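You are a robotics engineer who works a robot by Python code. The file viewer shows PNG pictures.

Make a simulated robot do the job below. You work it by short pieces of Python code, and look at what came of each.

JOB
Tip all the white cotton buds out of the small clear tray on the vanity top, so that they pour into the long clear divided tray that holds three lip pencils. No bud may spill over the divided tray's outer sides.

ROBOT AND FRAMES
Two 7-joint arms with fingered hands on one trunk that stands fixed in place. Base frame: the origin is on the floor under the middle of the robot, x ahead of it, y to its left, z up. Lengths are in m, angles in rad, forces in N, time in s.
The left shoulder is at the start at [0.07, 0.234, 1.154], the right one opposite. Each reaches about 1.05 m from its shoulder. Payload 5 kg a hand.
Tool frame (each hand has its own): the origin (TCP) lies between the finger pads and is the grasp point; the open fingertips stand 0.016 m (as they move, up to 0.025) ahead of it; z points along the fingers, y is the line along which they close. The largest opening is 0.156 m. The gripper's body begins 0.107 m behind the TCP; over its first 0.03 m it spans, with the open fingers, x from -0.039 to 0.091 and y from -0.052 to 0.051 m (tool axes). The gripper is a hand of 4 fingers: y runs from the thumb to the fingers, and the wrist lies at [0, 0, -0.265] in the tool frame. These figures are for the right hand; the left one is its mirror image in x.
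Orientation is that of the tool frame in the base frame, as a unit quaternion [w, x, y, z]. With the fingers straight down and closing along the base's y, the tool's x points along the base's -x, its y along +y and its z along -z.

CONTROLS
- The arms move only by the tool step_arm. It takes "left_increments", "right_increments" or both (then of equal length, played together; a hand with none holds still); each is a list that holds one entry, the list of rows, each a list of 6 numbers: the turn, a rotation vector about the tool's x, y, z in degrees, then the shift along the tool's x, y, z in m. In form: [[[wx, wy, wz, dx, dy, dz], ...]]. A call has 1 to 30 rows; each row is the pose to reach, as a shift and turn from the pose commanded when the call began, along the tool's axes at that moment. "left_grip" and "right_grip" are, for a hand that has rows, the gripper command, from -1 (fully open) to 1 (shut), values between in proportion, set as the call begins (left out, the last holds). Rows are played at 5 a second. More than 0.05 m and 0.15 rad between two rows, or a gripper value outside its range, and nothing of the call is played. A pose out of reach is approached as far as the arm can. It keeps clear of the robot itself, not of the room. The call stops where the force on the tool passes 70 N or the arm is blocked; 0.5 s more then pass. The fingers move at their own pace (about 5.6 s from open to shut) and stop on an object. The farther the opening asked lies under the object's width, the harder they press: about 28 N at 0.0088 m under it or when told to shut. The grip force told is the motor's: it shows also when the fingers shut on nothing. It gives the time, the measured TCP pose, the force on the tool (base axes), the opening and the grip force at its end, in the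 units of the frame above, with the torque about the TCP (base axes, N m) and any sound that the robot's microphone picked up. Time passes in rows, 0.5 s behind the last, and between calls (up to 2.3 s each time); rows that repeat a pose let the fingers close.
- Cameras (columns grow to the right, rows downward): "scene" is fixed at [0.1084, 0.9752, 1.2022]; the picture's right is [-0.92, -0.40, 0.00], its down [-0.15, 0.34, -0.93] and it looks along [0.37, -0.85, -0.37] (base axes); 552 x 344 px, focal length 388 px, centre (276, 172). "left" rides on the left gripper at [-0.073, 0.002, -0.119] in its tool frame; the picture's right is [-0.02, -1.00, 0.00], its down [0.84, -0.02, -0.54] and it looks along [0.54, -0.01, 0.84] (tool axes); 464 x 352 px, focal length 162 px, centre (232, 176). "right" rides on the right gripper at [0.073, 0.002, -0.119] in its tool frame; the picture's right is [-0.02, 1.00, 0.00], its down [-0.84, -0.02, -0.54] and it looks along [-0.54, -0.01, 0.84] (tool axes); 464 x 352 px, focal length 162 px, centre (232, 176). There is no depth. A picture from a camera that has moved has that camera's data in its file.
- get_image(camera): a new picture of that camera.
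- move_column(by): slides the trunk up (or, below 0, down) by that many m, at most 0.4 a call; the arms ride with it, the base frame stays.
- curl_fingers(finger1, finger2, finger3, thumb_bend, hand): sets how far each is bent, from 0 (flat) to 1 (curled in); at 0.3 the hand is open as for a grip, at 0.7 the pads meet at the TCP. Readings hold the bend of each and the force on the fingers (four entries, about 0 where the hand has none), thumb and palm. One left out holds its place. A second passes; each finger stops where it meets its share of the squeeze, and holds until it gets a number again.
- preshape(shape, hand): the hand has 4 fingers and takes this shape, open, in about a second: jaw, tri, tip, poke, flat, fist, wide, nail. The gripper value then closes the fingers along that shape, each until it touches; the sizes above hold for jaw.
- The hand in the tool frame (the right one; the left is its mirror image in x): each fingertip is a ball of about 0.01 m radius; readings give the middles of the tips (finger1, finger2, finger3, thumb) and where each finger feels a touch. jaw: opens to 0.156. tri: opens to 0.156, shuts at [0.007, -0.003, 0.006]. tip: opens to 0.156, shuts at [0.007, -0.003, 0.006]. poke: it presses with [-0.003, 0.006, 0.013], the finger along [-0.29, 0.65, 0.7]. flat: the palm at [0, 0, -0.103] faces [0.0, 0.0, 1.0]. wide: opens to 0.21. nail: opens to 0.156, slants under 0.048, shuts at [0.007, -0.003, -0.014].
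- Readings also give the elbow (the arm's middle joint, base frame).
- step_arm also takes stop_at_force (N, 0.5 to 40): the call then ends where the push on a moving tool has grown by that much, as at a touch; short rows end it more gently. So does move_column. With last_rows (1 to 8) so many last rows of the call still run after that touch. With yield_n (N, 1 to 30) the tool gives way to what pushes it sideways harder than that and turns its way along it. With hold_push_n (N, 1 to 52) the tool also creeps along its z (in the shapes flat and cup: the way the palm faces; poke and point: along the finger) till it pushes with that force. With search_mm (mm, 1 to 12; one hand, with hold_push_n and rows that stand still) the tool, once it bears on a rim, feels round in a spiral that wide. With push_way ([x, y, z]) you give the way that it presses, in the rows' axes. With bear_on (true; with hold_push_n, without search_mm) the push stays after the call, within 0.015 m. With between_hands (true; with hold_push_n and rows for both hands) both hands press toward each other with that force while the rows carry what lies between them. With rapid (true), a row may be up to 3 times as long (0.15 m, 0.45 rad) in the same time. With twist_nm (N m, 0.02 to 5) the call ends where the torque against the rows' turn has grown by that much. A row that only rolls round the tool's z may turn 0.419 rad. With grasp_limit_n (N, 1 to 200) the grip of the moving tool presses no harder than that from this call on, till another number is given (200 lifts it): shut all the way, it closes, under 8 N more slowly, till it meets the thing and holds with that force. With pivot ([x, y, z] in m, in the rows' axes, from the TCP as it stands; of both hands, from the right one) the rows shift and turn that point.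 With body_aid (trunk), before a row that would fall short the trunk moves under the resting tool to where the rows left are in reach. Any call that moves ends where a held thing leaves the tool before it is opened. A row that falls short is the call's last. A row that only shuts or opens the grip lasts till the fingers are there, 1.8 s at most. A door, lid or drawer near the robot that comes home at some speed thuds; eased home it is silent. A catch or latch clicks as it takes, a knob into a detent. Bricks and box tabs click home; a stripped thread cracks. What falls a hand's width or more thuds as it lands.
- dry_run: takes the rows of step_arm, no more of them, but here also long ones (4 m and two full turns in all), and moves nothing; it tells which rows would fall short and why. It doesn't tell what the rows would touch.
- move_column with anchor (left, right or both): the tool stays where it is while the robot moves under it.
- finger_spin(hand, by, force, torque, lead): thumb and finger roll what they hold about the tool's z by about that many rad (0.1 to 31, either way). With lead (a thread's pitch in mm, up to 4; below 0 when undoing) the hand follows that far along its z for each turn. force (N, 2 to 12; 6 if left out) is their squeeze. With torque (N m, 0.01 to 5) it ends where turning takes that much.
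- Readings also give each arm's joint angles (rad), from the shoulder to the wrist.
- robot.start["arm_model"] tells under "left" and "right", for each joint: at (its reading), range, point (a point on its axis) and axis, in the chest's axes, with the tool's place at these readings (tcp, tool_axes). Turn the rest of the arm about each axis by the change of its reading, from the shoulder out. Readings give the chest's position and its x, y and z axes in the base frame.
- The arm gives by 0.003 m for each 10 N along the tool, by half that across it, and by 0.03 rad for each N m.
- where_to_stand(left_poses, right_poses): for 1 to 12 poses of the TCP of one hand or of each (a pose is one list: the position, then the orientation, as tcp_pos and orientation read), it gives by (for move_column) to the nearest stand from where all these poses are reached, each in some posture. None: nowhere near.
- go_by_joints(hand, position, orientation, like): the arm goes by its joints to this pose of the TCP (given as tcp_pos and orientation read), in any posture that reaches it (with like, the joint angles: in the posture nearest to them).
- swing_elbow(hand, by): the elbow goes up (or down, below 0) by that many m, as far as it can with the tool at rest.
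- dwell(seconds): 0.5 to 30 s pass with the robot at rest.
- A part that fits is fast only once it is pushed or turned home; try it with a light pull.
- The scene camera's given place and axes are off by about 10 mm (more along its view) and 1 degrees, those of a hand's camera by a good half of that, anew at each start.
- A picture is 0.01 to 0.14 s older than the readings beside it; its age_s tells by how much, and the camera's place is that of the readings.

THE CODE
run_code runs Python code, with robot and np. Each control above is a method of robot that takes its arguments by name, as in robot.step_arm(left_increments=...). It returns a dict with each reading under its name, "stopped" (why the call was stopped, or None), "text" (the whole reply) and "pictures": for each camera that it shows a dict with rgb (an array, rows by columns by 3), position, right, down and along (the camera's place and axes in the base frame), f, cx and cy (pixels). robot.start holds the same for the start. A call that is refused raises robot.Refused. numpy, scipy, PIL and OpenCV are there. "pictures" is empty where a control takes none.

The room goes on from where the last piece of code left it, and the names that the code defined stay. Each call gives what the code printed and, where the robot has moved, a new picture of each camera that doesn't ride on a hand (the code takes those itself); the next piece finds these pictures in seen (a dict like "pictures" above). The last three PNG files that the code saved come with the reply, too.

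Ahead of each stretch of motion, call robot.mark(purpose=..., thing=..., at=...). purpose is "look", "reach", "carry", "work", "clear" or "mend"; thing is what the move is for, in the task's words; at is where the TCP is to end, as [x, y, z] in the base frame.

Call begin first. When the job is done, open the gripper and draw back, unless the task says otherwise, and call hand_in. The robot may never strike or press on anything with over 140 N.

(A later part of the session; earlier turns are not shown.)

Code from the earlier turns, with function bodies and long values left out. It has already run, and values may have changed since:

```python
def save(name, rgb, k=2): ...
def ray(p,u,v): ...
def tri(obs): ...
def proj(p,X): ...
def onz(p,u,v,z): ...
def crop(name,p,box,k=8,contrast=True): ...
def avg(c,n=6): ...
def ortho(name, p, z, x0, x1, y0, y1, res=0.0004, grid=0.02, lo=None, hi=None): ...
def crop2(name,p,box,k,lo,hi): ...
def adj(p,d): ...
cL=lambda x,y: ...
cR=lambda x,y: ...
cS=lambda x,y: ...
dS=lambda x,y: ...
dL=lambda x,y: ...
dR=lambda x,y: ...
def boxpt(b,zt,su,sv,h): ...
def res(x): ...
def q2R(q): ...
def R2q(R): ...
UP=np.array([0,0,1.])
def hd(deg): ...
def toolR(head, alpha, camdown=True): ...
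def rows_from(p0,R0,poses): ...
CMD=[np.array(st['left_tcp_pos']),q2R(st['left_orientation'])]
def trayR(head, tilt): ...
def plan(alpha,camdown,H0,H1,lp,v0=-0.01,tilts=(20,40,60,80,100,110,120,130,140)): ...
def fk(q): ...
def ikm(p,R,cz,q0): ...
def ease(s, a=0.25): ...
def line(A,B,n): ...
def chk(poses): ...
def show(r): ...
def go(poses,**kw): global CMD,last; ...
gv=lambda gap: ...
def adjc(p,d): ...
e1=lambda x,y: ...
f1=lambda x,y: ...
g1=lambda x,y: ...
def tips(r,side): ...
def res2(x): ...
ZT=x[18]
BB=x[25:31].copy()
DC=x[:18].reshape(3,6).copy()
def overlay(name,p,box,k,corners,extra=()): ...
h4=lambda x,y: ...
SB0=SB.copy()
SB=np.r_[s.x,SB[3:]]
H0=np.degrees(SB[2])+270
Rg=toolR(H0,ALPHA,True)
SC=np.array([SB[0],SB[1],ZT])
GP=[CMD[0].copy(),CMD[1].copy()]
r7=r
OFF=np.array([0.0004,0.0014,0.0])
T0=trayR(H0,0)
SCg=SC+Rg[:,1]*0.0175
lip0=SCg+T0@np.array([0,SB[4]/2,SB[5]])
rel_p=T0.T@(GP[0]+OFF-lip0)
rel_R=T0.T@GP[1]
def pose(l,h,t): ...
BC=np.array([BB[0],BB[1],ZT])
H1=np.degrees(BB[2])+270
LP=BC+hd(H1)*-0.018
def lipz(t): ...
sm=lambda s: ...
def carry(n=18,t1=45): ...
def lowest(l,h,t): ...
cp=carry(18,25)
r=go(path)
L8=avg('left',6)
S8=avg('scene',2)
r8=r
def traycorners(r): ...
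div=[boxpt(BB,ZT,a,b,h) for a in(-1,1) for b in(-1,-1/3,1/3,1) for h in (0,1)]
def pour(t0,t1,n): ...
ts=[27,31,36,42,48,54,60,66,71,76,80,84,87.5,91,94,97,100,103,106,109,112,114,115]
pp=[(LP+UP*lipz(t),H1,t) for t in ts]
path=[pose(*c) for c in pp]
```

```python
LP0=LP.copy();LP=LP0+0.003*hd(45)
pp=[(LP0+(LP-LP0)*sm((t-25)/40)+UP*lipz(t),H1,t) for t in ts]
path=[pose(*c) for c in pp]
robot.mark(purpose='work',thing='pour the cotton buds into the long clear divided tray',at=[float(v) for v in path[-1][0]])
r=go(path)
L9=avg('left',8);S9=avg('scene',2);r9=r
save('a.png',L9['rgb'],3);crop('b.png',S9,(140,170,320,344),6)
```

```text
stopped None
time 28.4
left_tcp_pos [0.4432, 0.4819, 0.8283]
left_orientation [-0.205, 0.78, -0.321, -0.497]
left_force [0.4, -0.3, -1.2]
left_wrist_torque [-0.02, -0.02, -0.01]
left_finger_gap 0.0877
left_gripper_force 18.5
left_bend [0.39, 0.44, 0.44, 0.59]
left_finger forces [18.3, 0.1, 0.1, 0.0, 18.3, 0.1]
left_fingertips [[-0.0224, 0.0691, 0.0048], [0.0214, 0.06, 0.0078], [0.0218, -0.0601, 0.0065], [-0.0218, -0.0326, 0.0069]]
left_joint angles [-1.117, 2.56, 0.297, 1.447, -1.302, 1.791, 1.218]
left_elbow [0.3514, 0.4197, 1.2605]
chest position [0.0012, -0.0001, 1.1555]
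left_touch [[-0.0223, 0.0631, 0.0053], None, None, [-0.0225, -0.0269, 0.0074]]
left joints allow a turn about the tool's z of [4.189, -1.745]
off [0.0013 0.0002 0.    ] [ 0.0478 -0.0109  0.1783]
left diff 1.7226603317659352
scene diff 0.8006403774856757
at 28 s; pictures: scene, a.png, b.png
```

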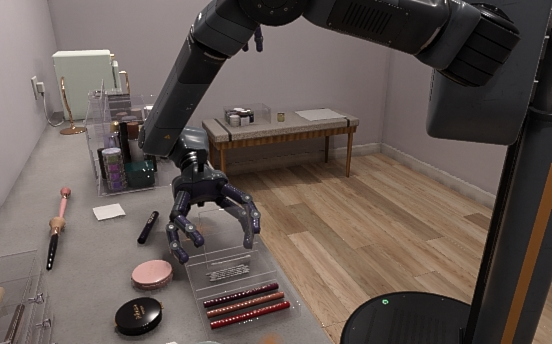

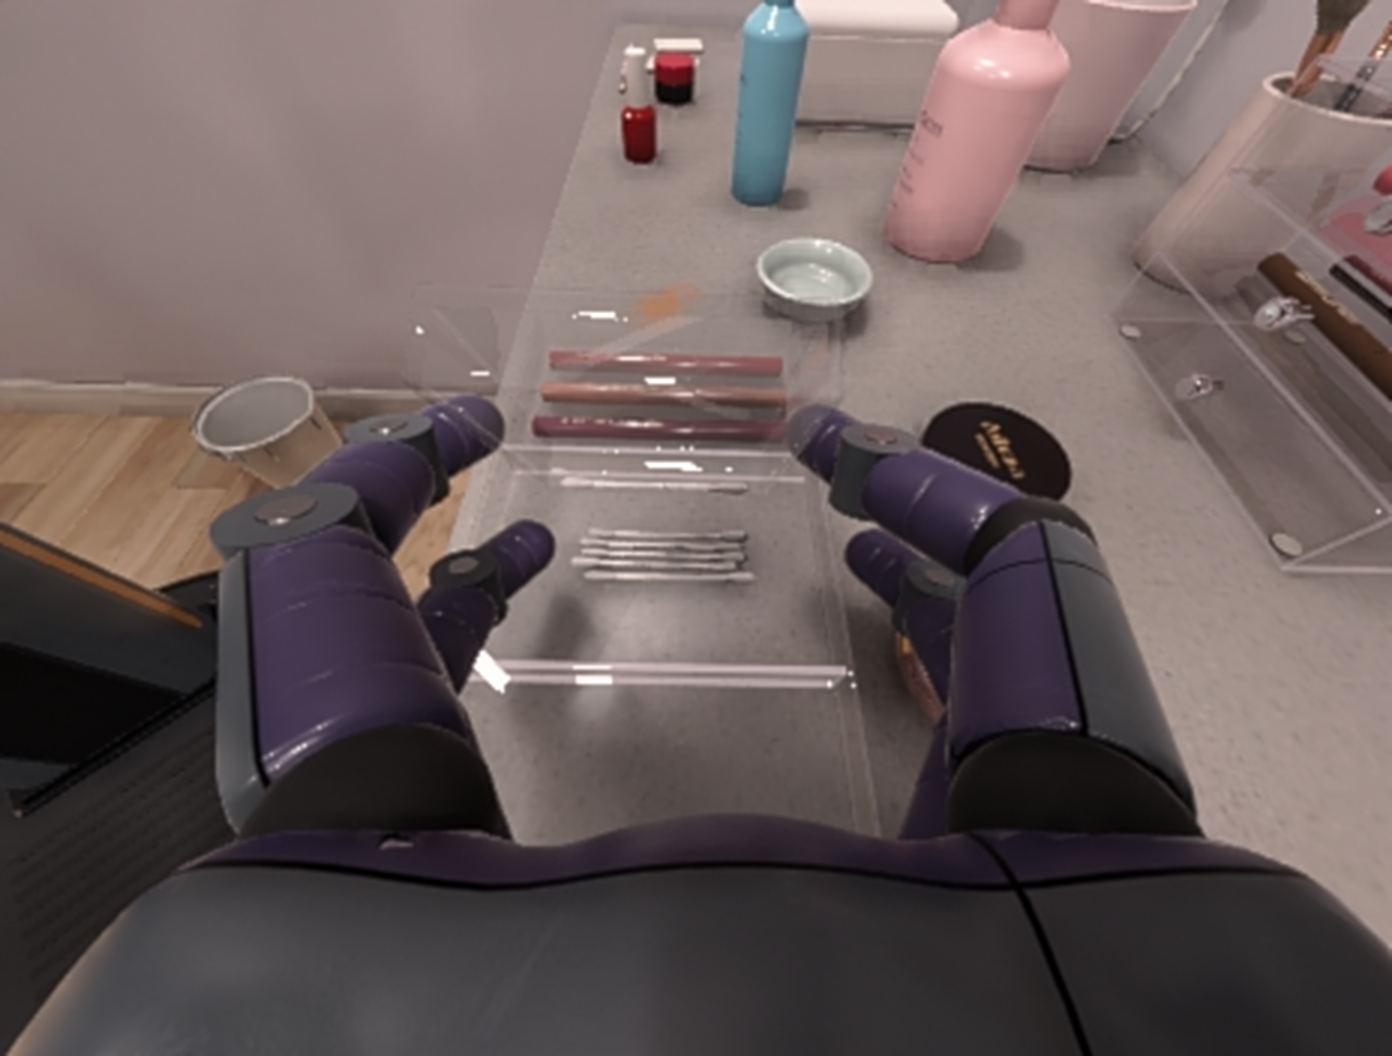

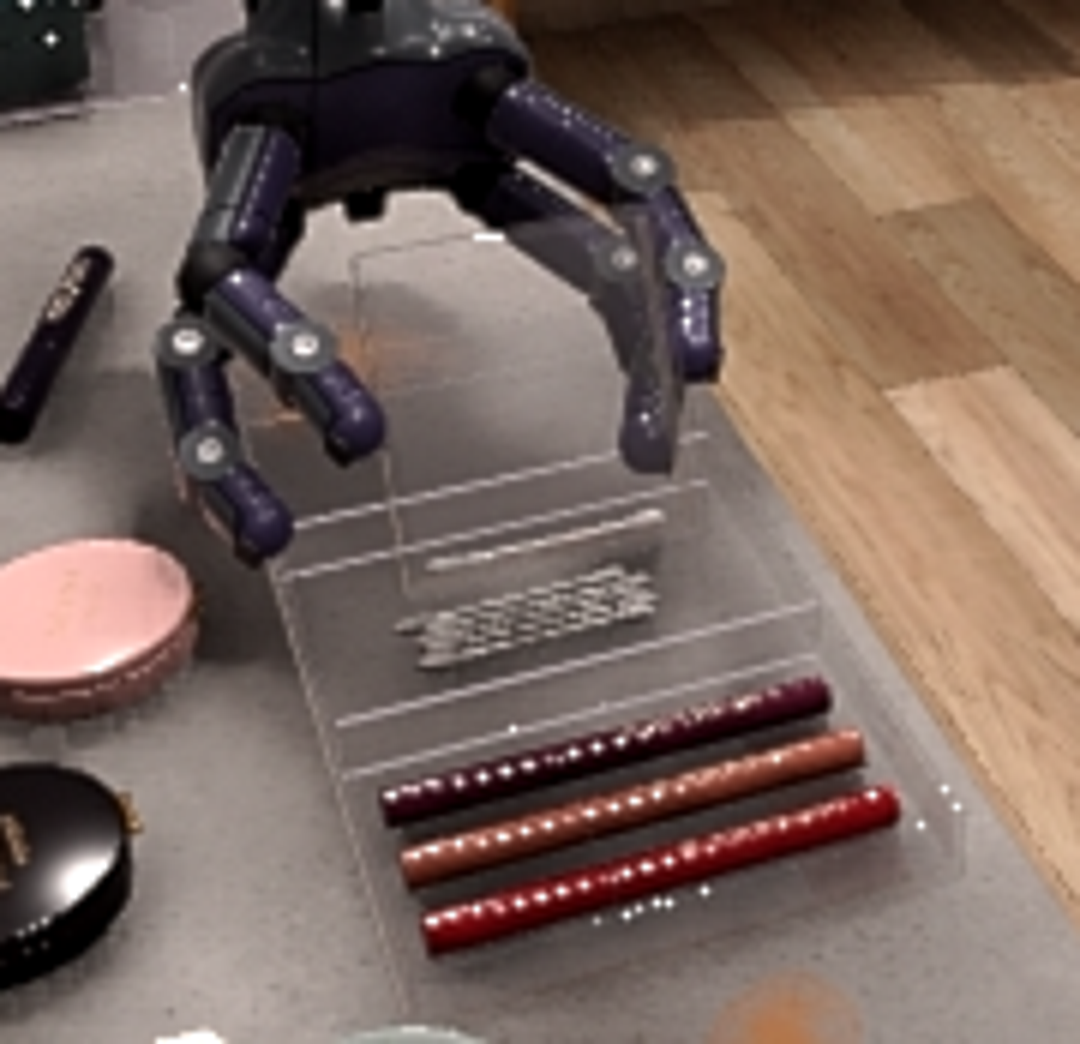

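```python
def more(t1,h1,z1,n=8):
    return [(LP+UP*(0.033+(z1-0.033)*s),H1+(h1-H1)*s,115+(t1-115)*s) for s in ease(np.arange(1,n+1)/n)]
for t1,h1,z1 in [(130,315,0.042),(130,300,0.042),(130,290,0.042),(130,280,0.042),(127,295,0.04),(135,270,0.046)]:
    path=[pose(*c) for c in more(t1,h1,z1)]
    print(t1,h1,robot.dry_run(left_increments=[rows_from(*CMD,path)])['text'].split('\n')[0])
for cz in (1.155,1.25,1.3,1.35):
    for t1,h1,z1 in [(115,315,0.033),(130,315,0.042),(130,300,0.042),(135,315,0.046),(135,300,0.046)]:
        p,R=pose(LP+UP*z1,h1,t1);q,m=ikm(p,R,cz,np.array(r9['left_joint angles']))
        print(cz,t1,h1,round(m,2),q.round(2),(fk(q)[2][[3,5]]+UP*cz).round(3).tolist())
crop('a.png',L9,(160,130,290,235),9)
```

```text
130 315 left hand would fall short: row 4, 5, 6, 7, 8 (row 4: joint 1, 2 at its end (1 is at the shoulder); short by 0.003 m and 0.07 rad; another posture of the arm reaches the last pose; with body_aid the robot looks for a place from which the rows are in reach)
130 300 left hand would fall short: row 4, 5, 6, 7, 8 (row 4: joint 1, 2 at its end (1 is at the shoulder); short by 0.004 m and 0.07 rad; the last pose is in reach with the trunk moved by -0.05 m; with body_aid the robot looks for a place from which the rows are in reach)
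130 290 left hand would fall short: row 4, 5, 6, 7, 8 (row 4: joint 1, 2 at its end (1 is at the shoulder); short by 0.004 m and 0.087 rad; another posture of the arm reaches the last pose; with body_aid the robot looks for a place from which the rows are in reach)
130 280 left hand would fall short: row 5, 6, 7, 8 (row 5: joint 1, 2 at its end (1 is at the shoulder); short by 0.005 m and 0.105 rad; another posture of the arm reaches the last pose; with body_aid the robot looks for a place from which the rows are in reach)
127 295 left hand would fall short: row 5, 6, 7, 8 (row 5: joint 1, 2 at its end (1 is at the shoulder); short by 0.004 m and 0.087 rad; another posture of the arm reaches the last pose; with body_aid the robot looks for a place from which the rows are in reach)
135 270 left hand would fall short: row 4, 5, 6, 7, 8 (row 4: joint 1, 2 at its end (1 is at the shoulder); short by 0.006 m and 0.14 rad; another posture of the arm reaches the last pose; with body_aid the robot looks for a place from which the rows are in reach)
1.155 115 315 0.03 [-1.12  2.54  0.32  1.45 -1.33  1.81  1.22] [[0.35, 0.424, 1.255], [0.611, 0.312, 0.94]]
1.155 130 315 -0.14 [-1.29  2.71  0.28  1.27 -1.29  1.95  1.18] [[0.389, 0.373, 1.213], [0.631, 0.292, 0.875]]
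1.155 130 300 -0.1 [-1.25  2.67  0.38  1.49 -1.52  1.94  1.24] [[0.382, 0.383, 1.226], [0.573, 0.241, 0.875]]
1.155 135 315 -0.19 [-1.35  2.76  0.25  1.21 -1.28  2.    1.16] [[0.398, 0.357, 1.198], [0.635, 0.289, 0.853]]
1.155 135 300 -0.15 [-1.3   2.72  0.36  1.44 -1.52  1.99  1.23] [[0.391, 0.368, 1.212], [0.575, 0.237, 0.853]]
1.25 115 315 -0.17 [-1.32  2.73  0.17  1.29 -1.14  1.6   1.2 ] [[0.392, 0.368, 1.3], [0.611, 0.312, 0.94]]
1.25 130 315 -0.35 [-1.51  2.92  0.06  1.06 -1.03  1.77  1.12] [[0.414, 0.309, 1.24], [0.631, 0.292, 0.875]]
1.25 130 300 -0.3 [-1.45  2.87  0.23  1.28 -1.35  1.75  1.24] [[0.411, 0.322, 1.259], [0.573, 0.241, 0.875]]
1.25 135 315 -0.42 [-1.57  2.98 -0.01  0.98 -0.98  1.82  1.08] [[0.417, 0.289, 1.217], [0.635, 0.289, 0.853]]
1.25 135 300 -0.36 [-1.51  2.92  0.2   1.21 -1.32  1.8   1.23] [[0.415, 0.304, 1.24], [0.575, 0.237, 0.853]]
1.3 115 315 -0.28 [-1.44  2.85  0.06  1.18 -0.99  1.49  1.17] [[0.408, 0.332, 1.313], [0.611, 0.312, 0.94]]
1.3 130 315 -0.5 [-1.65  3.03 -0.1   0.91 -0.84  1.7   1.06] [[0.415, 0.275, 1.241], [0.631, 0.292, 0.875]]
1.3 130 300 -0.42 [-1.57  2.99  0.11  1.14 -1.21  1.65  1.21] [[0.417, 0.285, 1.267], [0.573, 0.241, 0.875]]
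1.3 135 315 -0.58 [-1.73  3.04 -0.11  0.81 -0.87  1.8   1.03] [[0.41, 0.271, 1.213], [0.635, 0.289, 0.853]]
1.3 135 300 -0.48 [-1.63  3.05  0.05  1.07 -1.16  1.7   1.18] [[0.417, 0.265, 1.246], [0.575, 0.237, 0.853]]
1.35 115 315 -0.42 [-1.57  2.98 -0.09  1.06 -0.78  1.4   1.1 ] [[0.416, 0.293, 1.318], [0.611, 0.312, 0.94]]
1.35 130 315 -0.67 [-1.82  3.05 -0.13  0.7  -0.79  1.72  1.02] [[0.4, 0.271, 1.231], [0.631, 0.292, 0.875]]
1.35 130 300 -0.56 [-1.71  3.11 -0.07  0.98 -1.01  1.56  1.15] [[0.413, 0.246, 1.268], [0.573, 0.241, 0.875]]
1.35 135 315 -0.78 [-1.93  3.06 -0.17  0.54 -0.79  1.83  0.97] [[0.386, 0.267, 1.197], [0.635, 0.289, 0.853]]
1.35 135 300 -0.64 [-1.79  3.12 -0.07  0.88 -1.03  1.66  1.13] [[0.406, 0.242, 1.242], [0.575, 0.237, 0.853]]
at 28 s; pictures: scene, a.png
```

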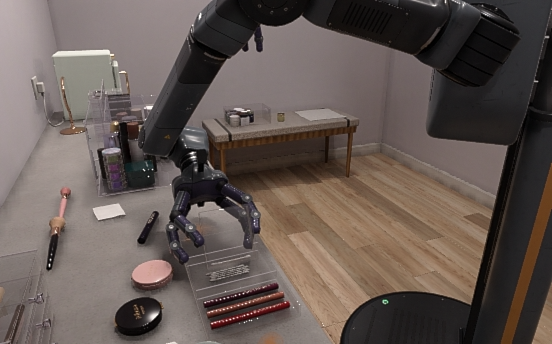

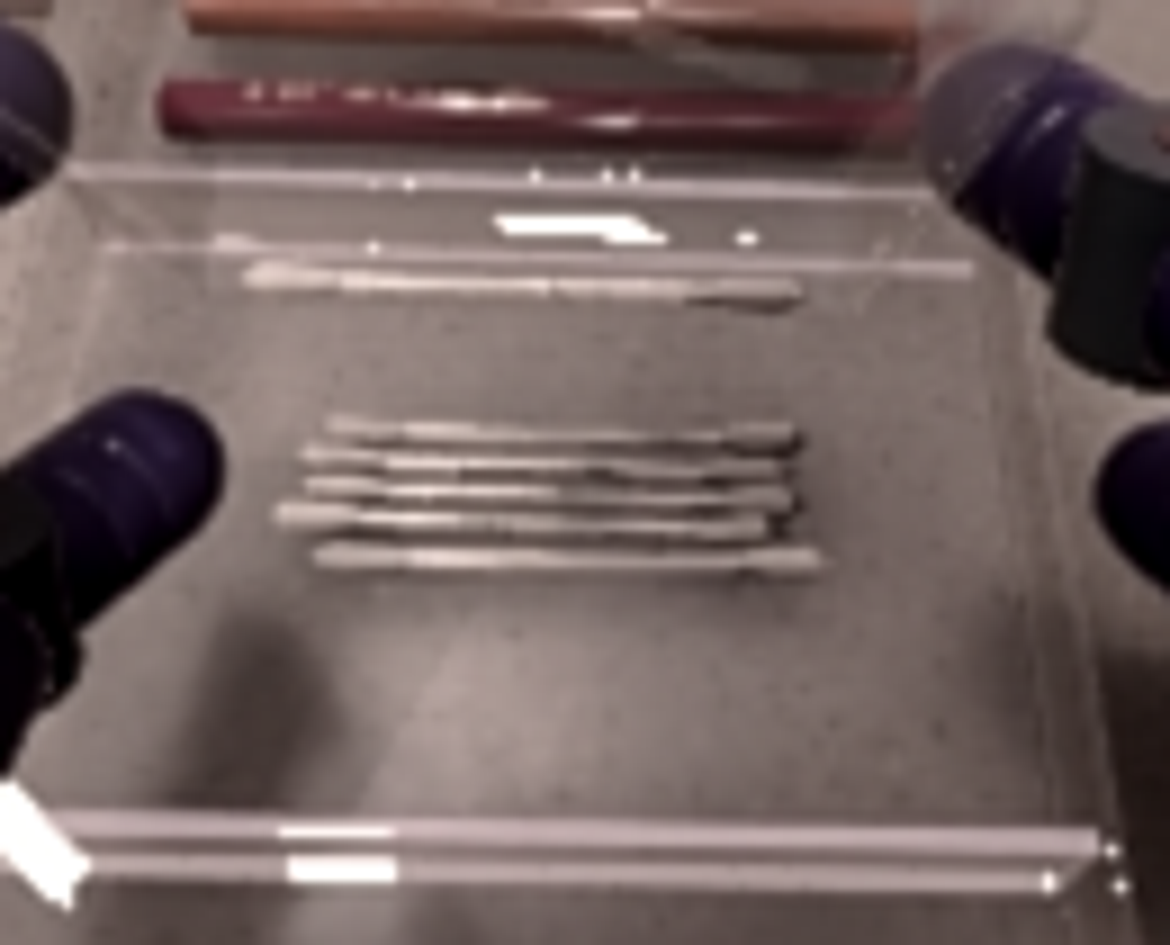

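```python
for cz in (1.10,1.07,1.04,1.0):
    for t1,h1,z1 in [(115,315,0.033),(125,315,0.038),(130,315,0.042),(130,300,0.042),(130,290,0.042),(135,300,0.046),(135,285,0.046),(140,270,0.05)]:
        p,R=pose(LP+UP*z1,h1,t1);q,m=ikm(p,R,cz,np.array(r9['left_joint angles']))
        print(cz,t1,h1,round(m,2),q.round(2),(fk(q)[2][[3,5]]+UP*cz).round(3).tolist())
```

```text
1.1 115 315 0.1 [-1.01  2.47  0.35  1.52 -1.37  1.91  1.2 ] [[0.325, 0.443, 1.224], [0.611, 0.312, 0.94]]
1.1 125 315 -0.0 [-1.13  2.57  0.36  1.41 -1.37  2.01  1.19] [[0.356, 0.414, 1.201], [0.626, 0.297, 0.896]]
1.1 130 315 -0.05 [-1.18  2.62  0.35  1.37 -1.37  2.06  1.17] [[0.368, 0.4, 1.189], [0.631, 0.292, 0.875]]
1.1 130 300 -0.03 [-1.13  2.59  0.41  1.58 -1.57  2.03  1.21] [[0.36, 0.406, 1.203], [0.573, 0.241, 0.875]]
1.1 130 290 -0.01 [-1.1   2.58  0.43  1.73 -1.69  2.02  1.23] [[0.355, 0.41, 1.21], [0.527, 0.216, 0.875]]
1.1 135 300 -0.07 [-1.18  2.64  0.4   1.54 -1.57  2.08  1.21] [[0.372, 0.392, 1.191], [0.575, 0.237, 0.853]]
1.1 135 285 -0.05 [-1.14  2.62  0.43  1.76 -1.75  2.06  1.25] [[0.365, 0.397, 1.203], [0.505, 0.202, 0.853]]
1.1 140 270 -0.09 [-1.16  2.65  0.42  1.94 -1.94  2.1   1.32] [[0.372, 0.386, 1.2], [0.427, 0.185, 0.83]]
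1.07 115 315 0.08 [-0.93  2.49  0.31  1.55 -1.35  1.93  1.17] [[0.316, 0.44, 1.217], [0.611, 0.312, 0.94]]
1.07 125 315 -0.02 [-1.05  2.58  0.31  1.45 -1.35  2.02  1.16] [[0.348, 0.411, 1.195], [0.626, 0.297, 0.896]]
1.07 130 315 -0.06 [-1.1   2.63  0.31  1.41 -1.35  2.07  1.15] [[0.361, 0.397, 1.184], [0.631, 0.292, 0.875]]
1.07 130 300 -0.03 [-1.05  2.6   0.38  1.63 -1.54  2.04  1.18] [[0.351, 0.404, 1.197], [0.573, 0.241, 0.875]]
1.07 130 290 -0.02 [-1.01  2.58  0.4   1.77 -1.67  2.02  1.2 ] [[0.344, 0.409, 1.206], [0.527, 0.216, 0.875]]
1.07 135 300 -0.08 [-1.1   2.64  0.37  1.59 -1.55  2.09  1.18] [[0.364, 0.39, 1.186], [0.575, 0.237, 0.853]]
1.07 135 285 -0.06 [-1.05  2.62  0.4   1.81 -1.73  2.06  1.22] [[0.355, 0.397, 1.199], [0.505, 0.202, 0.853]]
1.07 140 270 -0.09 [-1.06  2.65  0.39  1.99 -1.91  2.1   1.29] [[0.361, 0.387, 1.198], [0.427, 0.185, 0.83]]
1.04 115 315 0.06 [-0.85  2.5   0.27  1.57 -1.32  1.95  1.14] [[0.306, 0.435, 1.207], [0.611, 0.312, 0.94]]
1.04 125 315 -0.03 [-0.97  2.6   0.28  1.49 -1.33  2.04  1.14] [[0.339, 0.408, 1.188], [0.626, 0.297, 0.896]]
1.04 130 315 -0.07 [-1.02  2.64  0.27  1.45 -1.33  2.08  1.13] [[0.352, 0.395, 1.177], [0.631, 0.292, 0.875]]
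1.04 130 300 -0.04 [-0.96  2.61  0.34  1.66 -1.52  2.05  1.15] [[0.341, 0.402, 1.191], [0.573, 0.241, 0.875]]
1.04 130 290 -0.02 [-0.93  2.59  0.37  1.81 -1.64  2.03  1.16] [[0.332, 0.407, 1.2], [0.527, 0.216, 0.875]]
1.04 135 300 -0.09 [-1.01  2.65  0.33  1.63 -1.53  2.09  1.15] [[0.354, 0.389, 1.181], [0.575, 0.237, 0.853]]
1.04 135 285 -0.06 [-0.96  2.63  0.38  1.85 -1.71  2.07  1.19] [[0.343, 0.396, 1.194], [0.505, 0.202, 0.853]]
1.04 140 270 -0.09 [-0.97  2.65  0.38  2.04 -1.89  2.1   1.26] [[0.347, 0.387, 1.194], [0.427, 0.185, 0.83]]
1.0 115 315 0.04 [-0.75  2.53  0.23  1.59 -1.29  1.97  1.1 ] [[0.291, 0.429, 1.193], [0.611, 0.312, 0.94]]
1.0 125 315 -0.05 [-0.86  2.62  0.23  1.52 -1.31  2.06  1.09] [[0.325, 0.403, 1.176], [0.626, 0.297, 0.896]]
1.0 130 315 -0.09 [-0.92  2.66  0.23  1.49 -1.31  2.1   1.08] [[0.339, 0.39, 1.166], [0.631, 0.292, 0.875]]
1.0 130 300 -0.06 [-0.85  2.63  0.31  1.7  -1.5   2.07  1.1 ] [[0.324, 0.398, 1.181], [0.573, 0.241, 0.875]]
1.0 130 290 -0.04 [-0.81  2.6   0.34  1.85 -1.62  2.04  1.11] [[0.314, 0.404, 1.189], [0.527, 0.216, 0.875]]
1.0 135 300 -0.1 [-0.9   2.67  0.3   1.67 -1.51  2.11  1.11] [[0.338, 0.385, 1.172], [0.575, 0.237, 0.853]]
1.0 135 285 -0.07 [-0.84  2.64  0.35  1.9  -1.68  2.08  1.13] [[0.324, 0.394, 1.185], [0.505, 0.202, 0.853]]
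1.0 140 270 -0.09 [-0.84  2.65  0.35  2.1  -1.87  2.1   1.2 ] [[0.325, 0.388, 1.188], [0.427, 0.185, 0.83]]
at 28 s; pictures: none, as the robot has not moved
```

```python
robot.mark(purpose='work',thing='pour the cotton buds into the long clear divided tray',at=[float(v) for v in CMD[0]])
r=robot.move_column(by=-0.05,anchor='left');show(r)
print('off',np.array(r['left_tcp_pos'])-CMD[0])
def more(t1,h1,z1,sh,n=8):
    return [(LP+hd(H1)*sh*s+UP*(0.033+(z1-0.033)*s),H1+(h1-H1)*s,115+(t1-115)*s) for s in ease(np.arange(1,n+1)/n)]
for a in [(128,315,0.041,-0.015),(130,315,0.042,-0.015),(132,315,0.044,-0.015),(130,300,0.042,-0.012),(132,300,0.044,-0.012),(134,300,0.046,-0.012)]:
    path=[pose(*c) for c in more(*a)]
    print(a,robot.dry_run(left_increments=[rows_from(*CMD,path)])['text'].split('\n')[0])
L10=avg('left',4);crop('a.png',L10,(120,80,325,235),6)
```

```text
stopped None
time 29.8
left_tcp_pos [0.4433, 0.4814, 0.8288]
left_orientation [-0.204, 0.78, -0.321, -0.496]
left_force [-0.5, 0.2, -1.1]
left_wrist_torque [0.03, -0.04, 0.03]
left_finger_gap 0.0877
left_gripper_force 18.5
left_bend [0.39, 0.44, 0.44, 0.59]
left_finger forces [18.3, 0.1, 0.1, 0.0, 18.3, 0.0]
left_fingertips [[-0.0224, 0.0691, 0.0048], [0.0214, 0.06, 0.0078], [0.0218, -0.0601, 0.0065], [-0.0218, -0.0326, 0.0069]]
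left_joint angles [-0.99, 2.536, 0.278, 1.513, -1.307, 1.852, 1.19]
left_elbow [0.3346, 0.425, 1.2416]
chest position [0.0009, 0.0011, 1.1058]
left_touch [[-0.0216, 0.0629, 0.0047], None, None, [-0.0218, -0.0272, 0.0066]]
off [ 0.0014 -0.0003  0.0005]
(128, 315, 0.041, -0.015) every row is in reach
(130, 315, 0.042, -0.015) left hand would fall short: row 7, 8 (row 7: joint 1, 2, 6 at its end (1 is at the shoulder); short by 0.001 m and 0.052 rad; the last pose is in reach with the trunk moved by 0.05 m; with body_aid the robot looks for a place from which the rows are in reach)
(132, 315, 0.044, -0.015) left hand would fall short: row 6, 7, 8 (row 6: joint 1, 2, 6 at its end (1 is at the shoulder); short by 0.001 m and 0.052 rad; the last pose is in reach with the trunk moved by 0.05 m; with body_aid the robot looks for a place from which the rows are in reach)
(130, 300, 0.042, -0.012) every row is in reach
(132, 300, 0.044, -0.012) left hand would fall short: row 7, 8 (row 7: joint 2, 6 at its end (1 is at the shoulder); short by 0.003 m and 0.07 rad; another posture of the arm reaches the last pose; with body_aid the robot looks for a place from which the rows are in reach)
(134, 300, 0.046, -0.012) left hand would fall short: row 6, 7, 8 (row 6: joint 1, 2, 6 at its end (1 is at the shoulder); short by 0.002 m and 0.07 rad; another posture of the arm reaches the last pose; with body_aid the robot looks for a place from which the rows are in reach)
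left diff 2.7063842900992685
at 30 s; pictures: scene, a.png
```

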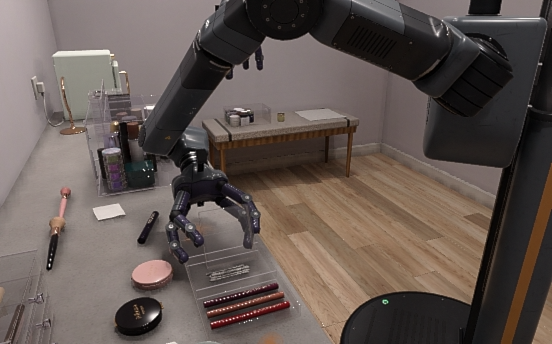

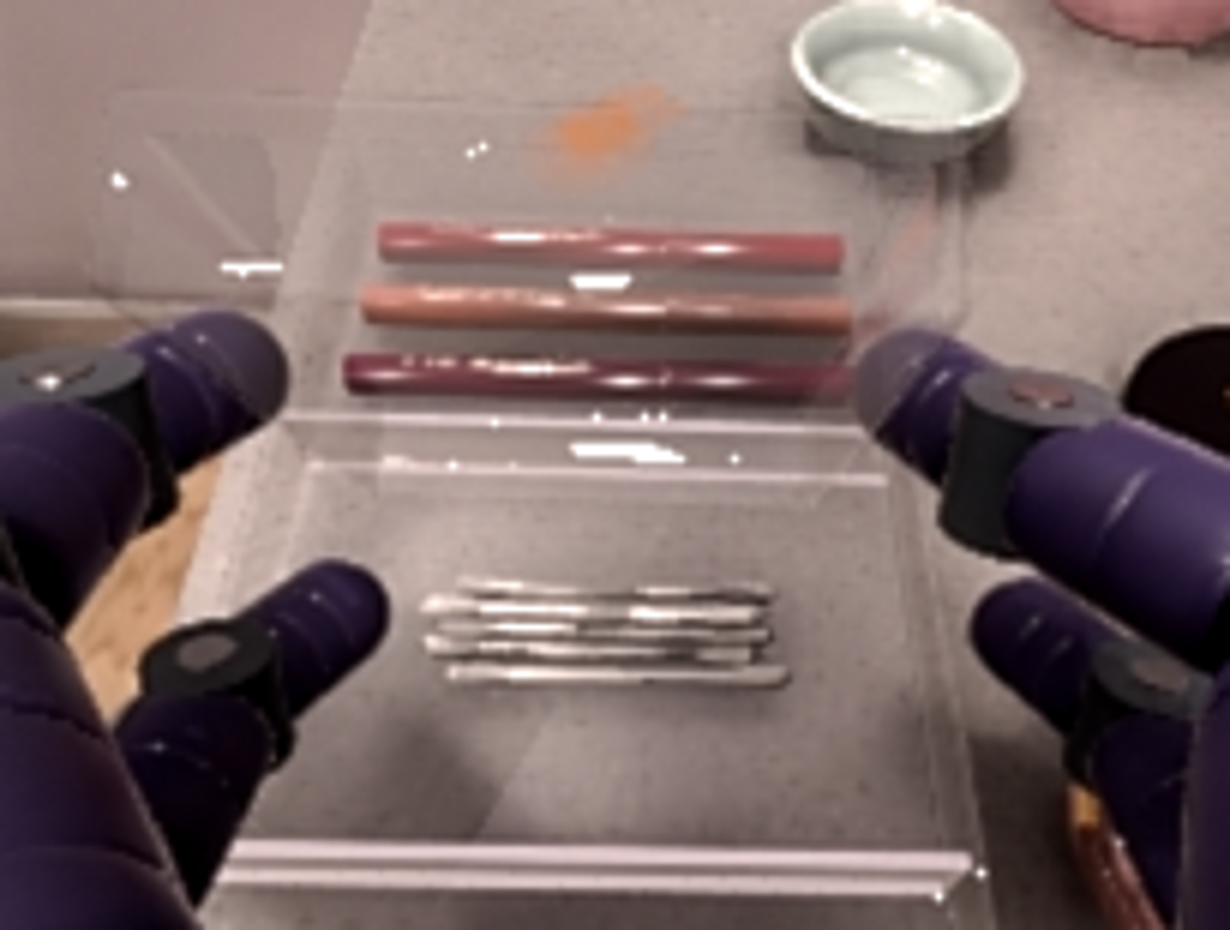

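```python
L10=avg('left',10);S10=avg('scene',3)
overlay('a.png',adjc(L10,DC[1]),(165,140,290,215),10,traycorners(r))
crop('b.png',S10,(190,235,275,295),14);crop('c.png',S9,(190,235,275,295),14)
```

```text
left diff 6.575047348484849
scene diff 0.8003507330637007
at 30 s; pictures: a.png, b.png, c.png
```

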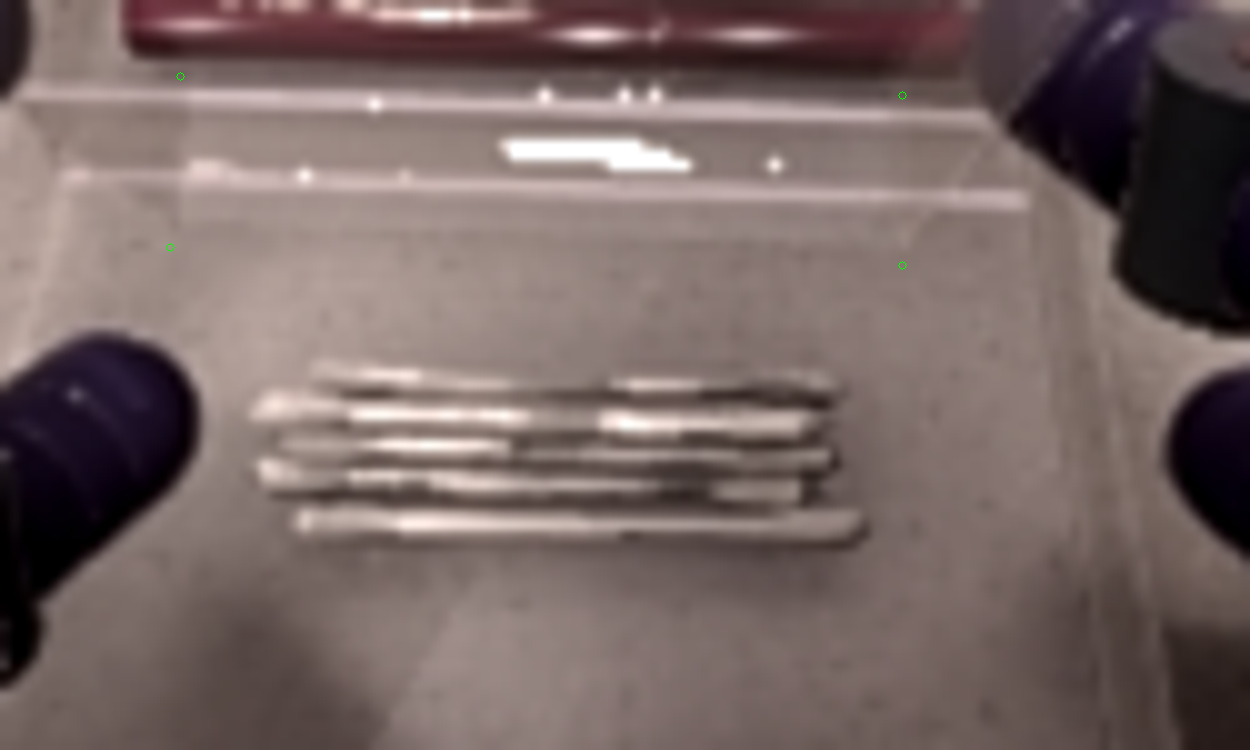

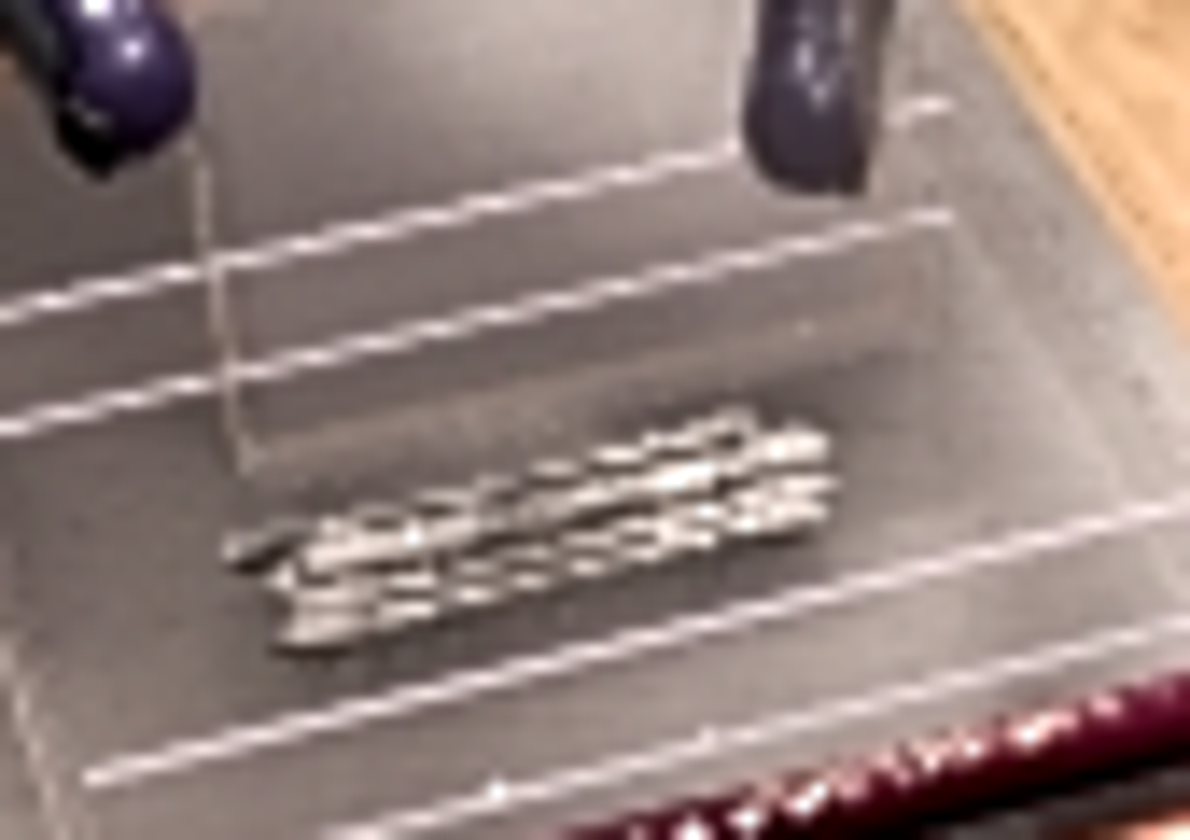

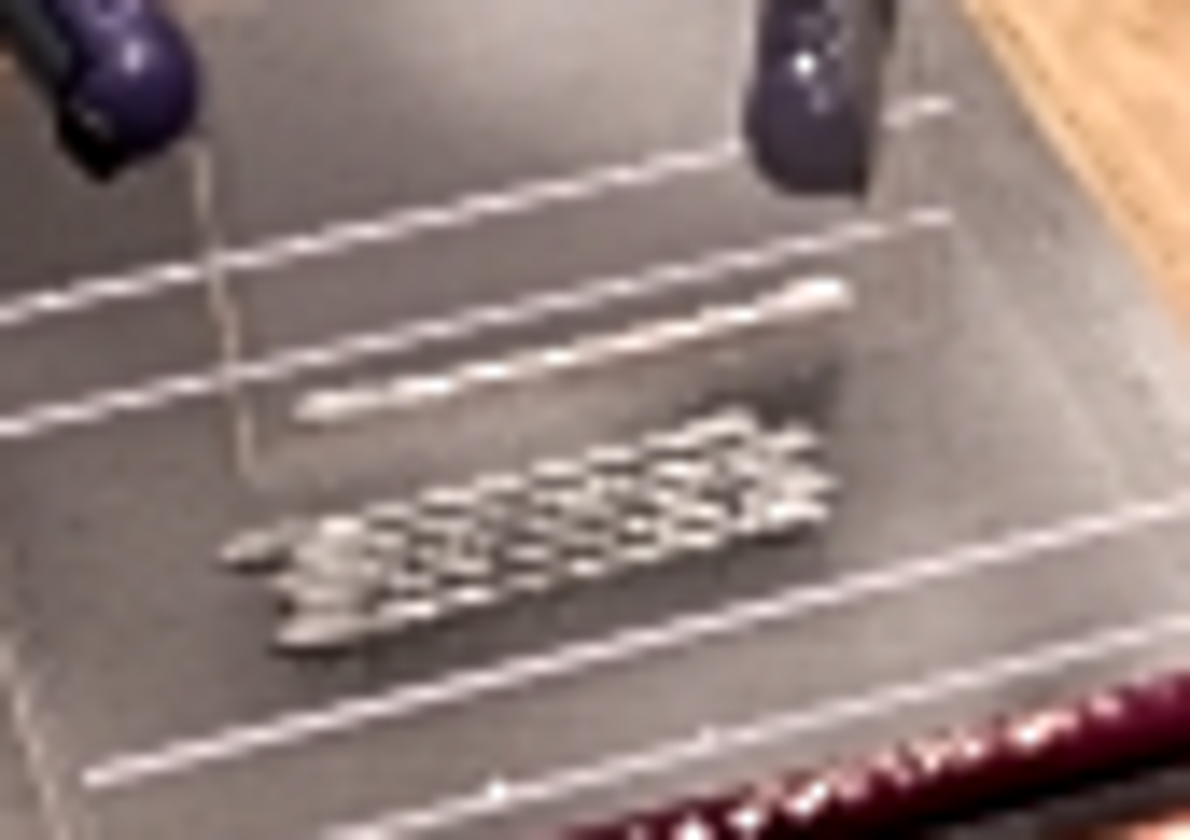

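```python
HB=np.degrees(SB0[2])+270
SCb=np.array([SB0[0],SB0[1],ZT])+0.004*hd(45)
lipb=SCb+trayR(HB,0)@np.array([0,SB[4]/2,SB[5]])
def back(n=30):
    out=[]
    for i in range(1,n+1):
        s=i/n;t=115*(1-float(ease(s/0.8,0.2)));a=sm((s-0.22)/0.68)
        l=LP+(lipb-LP)*a;l[2]=ZT+lipz(t)+(SB[5]+0.008-lipz(0))*sm((s-0.76)/0.24)
        out.append((l,H1+(HB-H1)*a,t))
    return out
bp=back()
for c in bp[::2]+bp[-7:]: print(np.round(c[0],3),round(c[1]),round(c[2]),[float(v) for v in lowest(*c)])
path=[pose(*c) for c in bp];print(chk(path))
d=robot.dry_run(left_increments=[rows_from(*CMD,path)]);print(d['text'])
end=pose(lipb,HB,0)
if 'would fall short' not in d['text'] and all(lowest(*c)[0]>0.03 or lowest(*c)[1]>0.012 for c in bp):
    robot.mark(purpose='carry',thing='empty small clear tray',at=[float(v) for v in end[0]])
    r=go(path)
    L11=avg('left',6);R11=avg('right',4);r11=r
    crop('a.png',L11,(120,80,325,200),6);crop('b.png',R11,(275,0,464,125),6)
```

```text
[0.409 0.49  0.796] 315 114 [0.033, -0.184, 0.033]
[0.409 0.49  0.796] 315 109 [0.033, -0.185, 0.036]
[0.409 0.49  0.796] 315 99 [0.033, -0.185, 0.041]
[0.41  0.49  0.801] 315 87 [0.038, -0.19, 0.052]
[0.416 0.48  0.806] 314 75 [0.038, -0.199, 0.061]
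[0.43  0.459 0.811] 312 63 [0.039, -0.193, 0.068]
[0.449 0.43  0.815] 309 52 [0.039, -0.175, 0.074]
[0.472 0.395 0.818] 305 40 [0.039, -0.147, 0.071]
[0.497 0.357 0.82 ] 301 28 [0.039, -0.112, 0.064]
[0.522 0.32  0.822] 297 16 [0.04, -0.073, 0.055]
[0.545 0.286 0.823] 293 6 [0.04, -0.033, 0.047]
[0.563 0.258 0.824] 290 1 [0.04, 0.002, 0.043]
[0.576 0.239 0.816] 288 0 [0.033, 0.024, 0.035]
[0.58  0.232 0.804] 287 0 [0.02, 0.032, 0.022]
[0.58  0.232 0.793] 287 0 [0.01, 0.032, 0.012]
[0.57  0.247 0.821] 289 0 [0.038, 0.014, 0.04]
[0.576 0.239 0.816] 288 0 [0.033, 0.024, 0.035]
[0.579 0.234 0.81 ] 288 0 [0.027, 0.03, 0.029]
[0.58  0.232 0.804] 287 0 [0.02, 0.032, 0.022]
[0.58  0.232 0.798] 287 0 [0.014, 0.032, 0.016]
[0.58  0.232 0.793] 287 0 [0.01, 0.032, 0.012]
[0.58  0.232 0.792] 287 0 [0.008, 0.032, 0.01]
(np.float64(0.0206), 0.1104)
every row is in reach
left fingertips at the last pose, as now bent (base frame): [[0.517, 0.265, 0.783], [0.534, 0.239, 0.816], [0.649, 0.275, 0.816], [0.614, 0.294, 0.782]]
stopped None
time 36.0
left_tcp_pos [0.5861, 0.2758, 0.8031]
left_orientation [0.248, 0.731, -0.536, 0.343]
left_force [-0.4, 0.8, -1.2]
left_wrist_torque [-0.02, -0.04, 0.0]
left_finger_gap 0.0877
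left_gripper_force 18.1
left_bend [0.39, 0.44, 0.44, 0.59]
left_finger forces [18.3, 0.1, 0.0, 0.0, 18.3, 0.0]
left_fingertips [[-0.0224, 0.0691, 0.0048], [0.0214, 0.06, 0.0078], [0.0218, -0.0601, 0.0065], [-0.0218, -0.0326, 0.0069]]
left_joint angles [0.592, 1.461, -0.939, 1.721, -0.782, 0.937, 0.094]
left_elbow [0.1205, 0.58, 1.0601]
chest position [0.0008, 0.0011, 1.1055]
left_touch [[-0.0218, 0.0631, 0.0049], None, None, [-0.0218, -0.0267, 0.0067]]
left joints allow a turn about the tool's z of [3.142, -2.793]
off [ 0.0011 -0.0003 -0.0004] [ 0.0314 -0.2974  0.2759]
left diff 10.788137980015675
right diff 2.4451757608411704
at 36 s; pictures: scene, a.png, b.png
```

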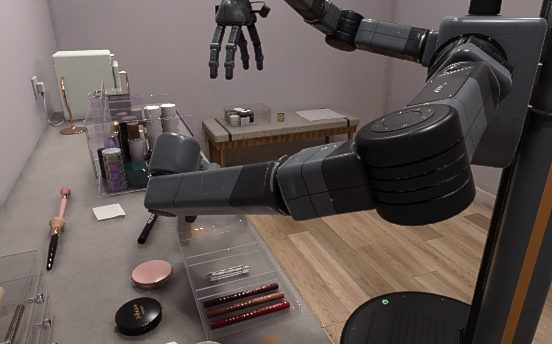

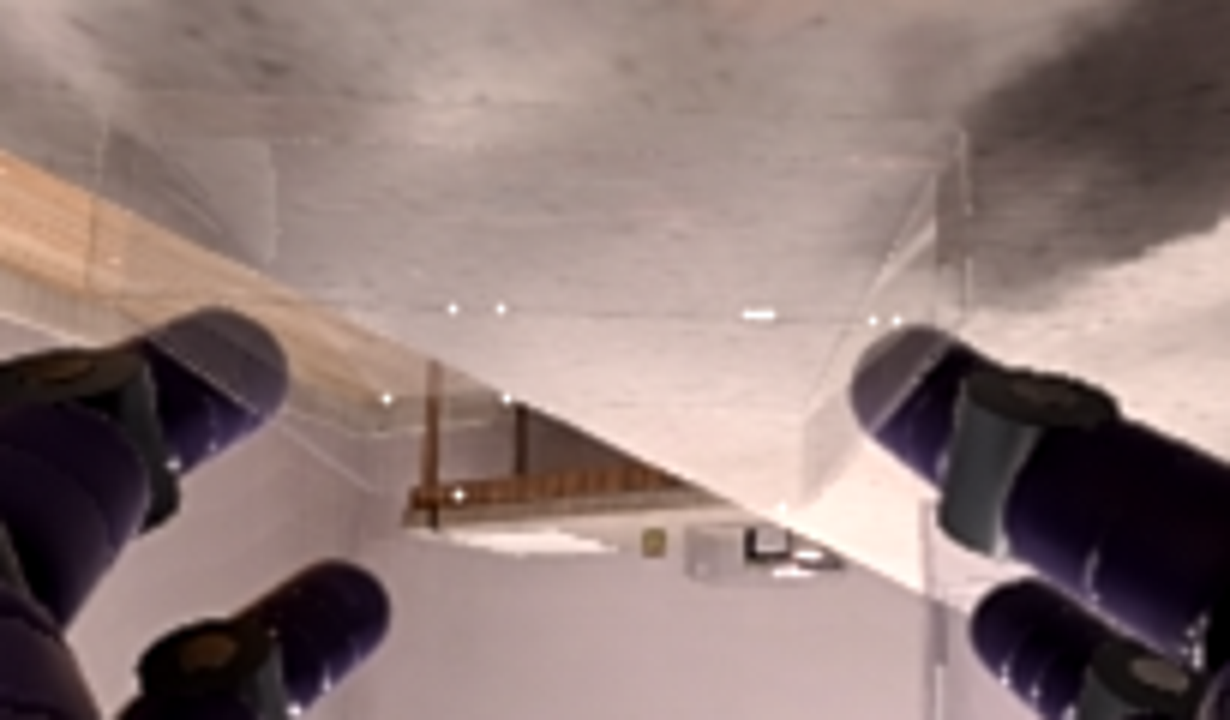

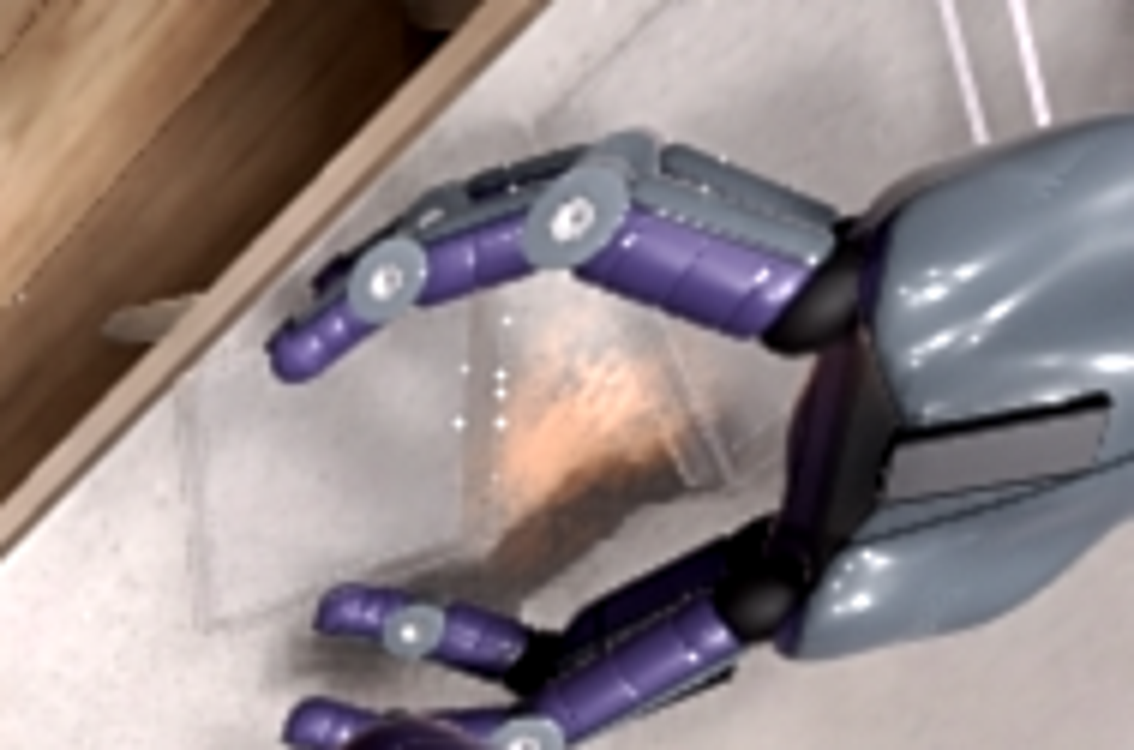

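```python
tgt=(end[0]-UP*0.0005,end[1])
r=go(line(CMD,tgt,5),stop_at_force=4)
L12=avg('left',6);crop('a.png',L12,(120,80,325,200),6)
```

```text
stopped None
time 37.4
left_tcp_pos [0.5864, 0.277, 0.7952]
left_orientation [0.249, 0.731, -0.535, 0.343]
left_force [1.1, 0.2, 1.2]
left_wrist_torque [-0.02, 0.15, -0.01]
left_finger_gap 0.0877
left_gripper_force 18.6
left_bend [0.39, 0.44, 0.44, 0.59]
left_finger forces [18.0, 0.0, 0.0, 0.0, 18.4, 0.0]
left_fingertips [[-0.022, 0.0698, 0.0054], [0.0214, 0.06, 0.0078], [0.0218, -0.0601, 0.0065], [-0.0218, -0.0326, 0.0069]]
left_joint angles [0.583, 1.452, -0.944, 1.71, -0.782, 0.93, 0.08]
left_elbow [0.1211, 0.5803, 1.0579]
chest position [0.0007, 0.001, 1.1055]
left_touch [[-0.0216, 0.0619, 0.0052], None, None, [-0.022, -0.0271, 0.0074]]
left joints allow a turn about the tool's z of [3.142, -2.967]
off [0.0014 0.0009 0.0002] [-0.0912 -0.2073  0.3207]
left diff 10.142745477403343
at 37 s; pictures: scene, a.png
```

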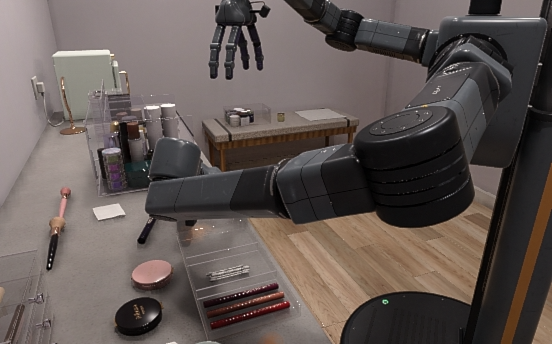

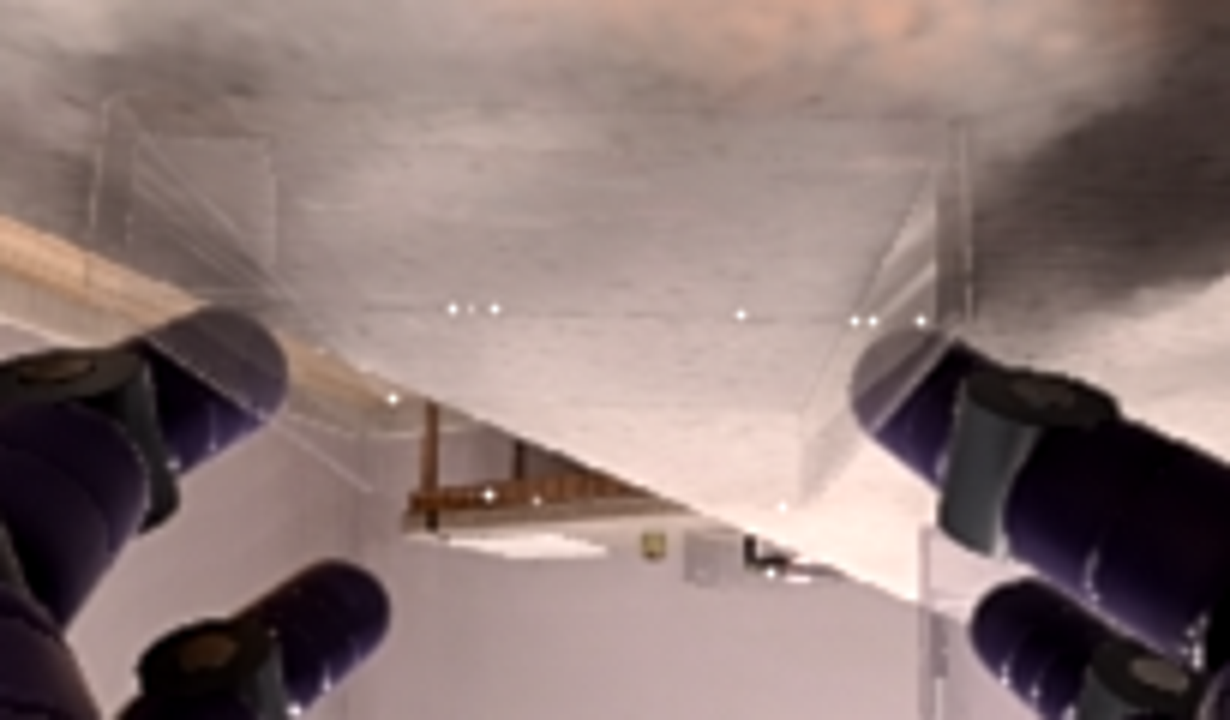

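```python
away=(CMD[0]+UP*0.14-0.07*hd(HB),CMD[1])
robot.mark(purpose='clear',thing='empty small clear tray',at=[float(v) for v in away[0]])
r=robot.curl_fingers(finger1=0.3,finger2=0.3,finger3=0.3,thumb_bend=0.3,hand='left');show(r)
if max(r['left_finger forces'])<0.6:
    ss=ease(np.arange(1,11)/10)
    path=[(CMD[0]+UP*0.14*s-0.07*hd(HB)*s*s,CMD[1]) for s in ss]
    d=robot.dry_run(left_increments=[rows_from(*CMD,path)]);print(d['text'])
    if 'would fall short' not in d['text']: r=go(path)
L13=avg('left',8);R13=avg('right',8);S13=avg('scene',3)
save('a.png',L13['rgb'],3);save('b.png',S13['rgb'],3);save('c.png',R13['rgb'],3)
```

```text
stopped None
time 38.6
left_tcp_pos [0.5848, 0.2764, 0.7947]
left_orientation [0.25, 0.729, -0.538, 0.341]
left_force [-0.1, -1.1, -0.2]
left_wrist_torque [-0.01, -0.06, -0.02]
left_finger_gap 0.1417
left_gripper_force 0.0
left_bend [0.33, 0.33, 0.34, 0.35]
left_finger forces [0.0, 0.1, 0.1, 0.1, 0.1, 0.1]
left_fingertips [[-0.0221, 0.0815, 0.007], [0.0218, 0.081, 0.0083], [0.0222, -0.0792, 0.0072], [-0.0217, -0.0739, 0.0098]]
left_joint angles [0.585, 1.45, -0.944, 1.709, -0.782, 0.939, 0.075]
left_elbow [0.1226, 0.5767, 1.0586]
chest position [0.0008, 0.0011, 1.1055]
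left_mean force [-0.05, 0.15, 0.31]
right_mean force [0.0, -0.11, -0.02]
every row is in reach
left fingertips at the last pose, as now bent (base frame): [[0.484, 0.327, 0.914], [0.493, 0.299, 0.947], [0.646, 0.347, 0.947], [0.633, 0.371, 0.913]]
stopped None
time 40.9
left_tcp_pos [0.5655, 0.3427, 0.9352]
left_orientation [0.25, 0.729, -0.538, 0.341]
left_force [-0.4, 0.3, 0.1]
left_wrist_torque [0.03, 0.03, -0.01]
left_finger_gap 0.1596
left_gripper_force 0.1
left_bend [0.3, 0.3, 0.3, 0.31]
left_finger forces [0.1, 0.0, 0.0, 0.1, 0.1, 0.0]
left_fingertips [[-0.0216, 0.0865, 0.0079], [0.0223, 0.0877, 0.0056], [0.0217, -0.0882, 0.0059], [-0.0223, -0.088, 0.0057]]
left_joint angles [0.668, 1.669, -0.838, 1.733, -0.637, 1.157, 0.115]
left_elbow [0.0795, 0.5871, 1.1255]
chest position [0.0009, 0.0011, 1.1055]
left joints allow a turn about the tool's z of [3.142, -3.665]
off [ 0.0013 -0.0002  0.0002] [ 0.0078 -0.1426 -0.1498]
left diff 0.8810042776907001
right diff 2.41883000261233
scene diff 0.797359496124031
at 41 s; pictures: scene, a.png, b.png, c.png
```

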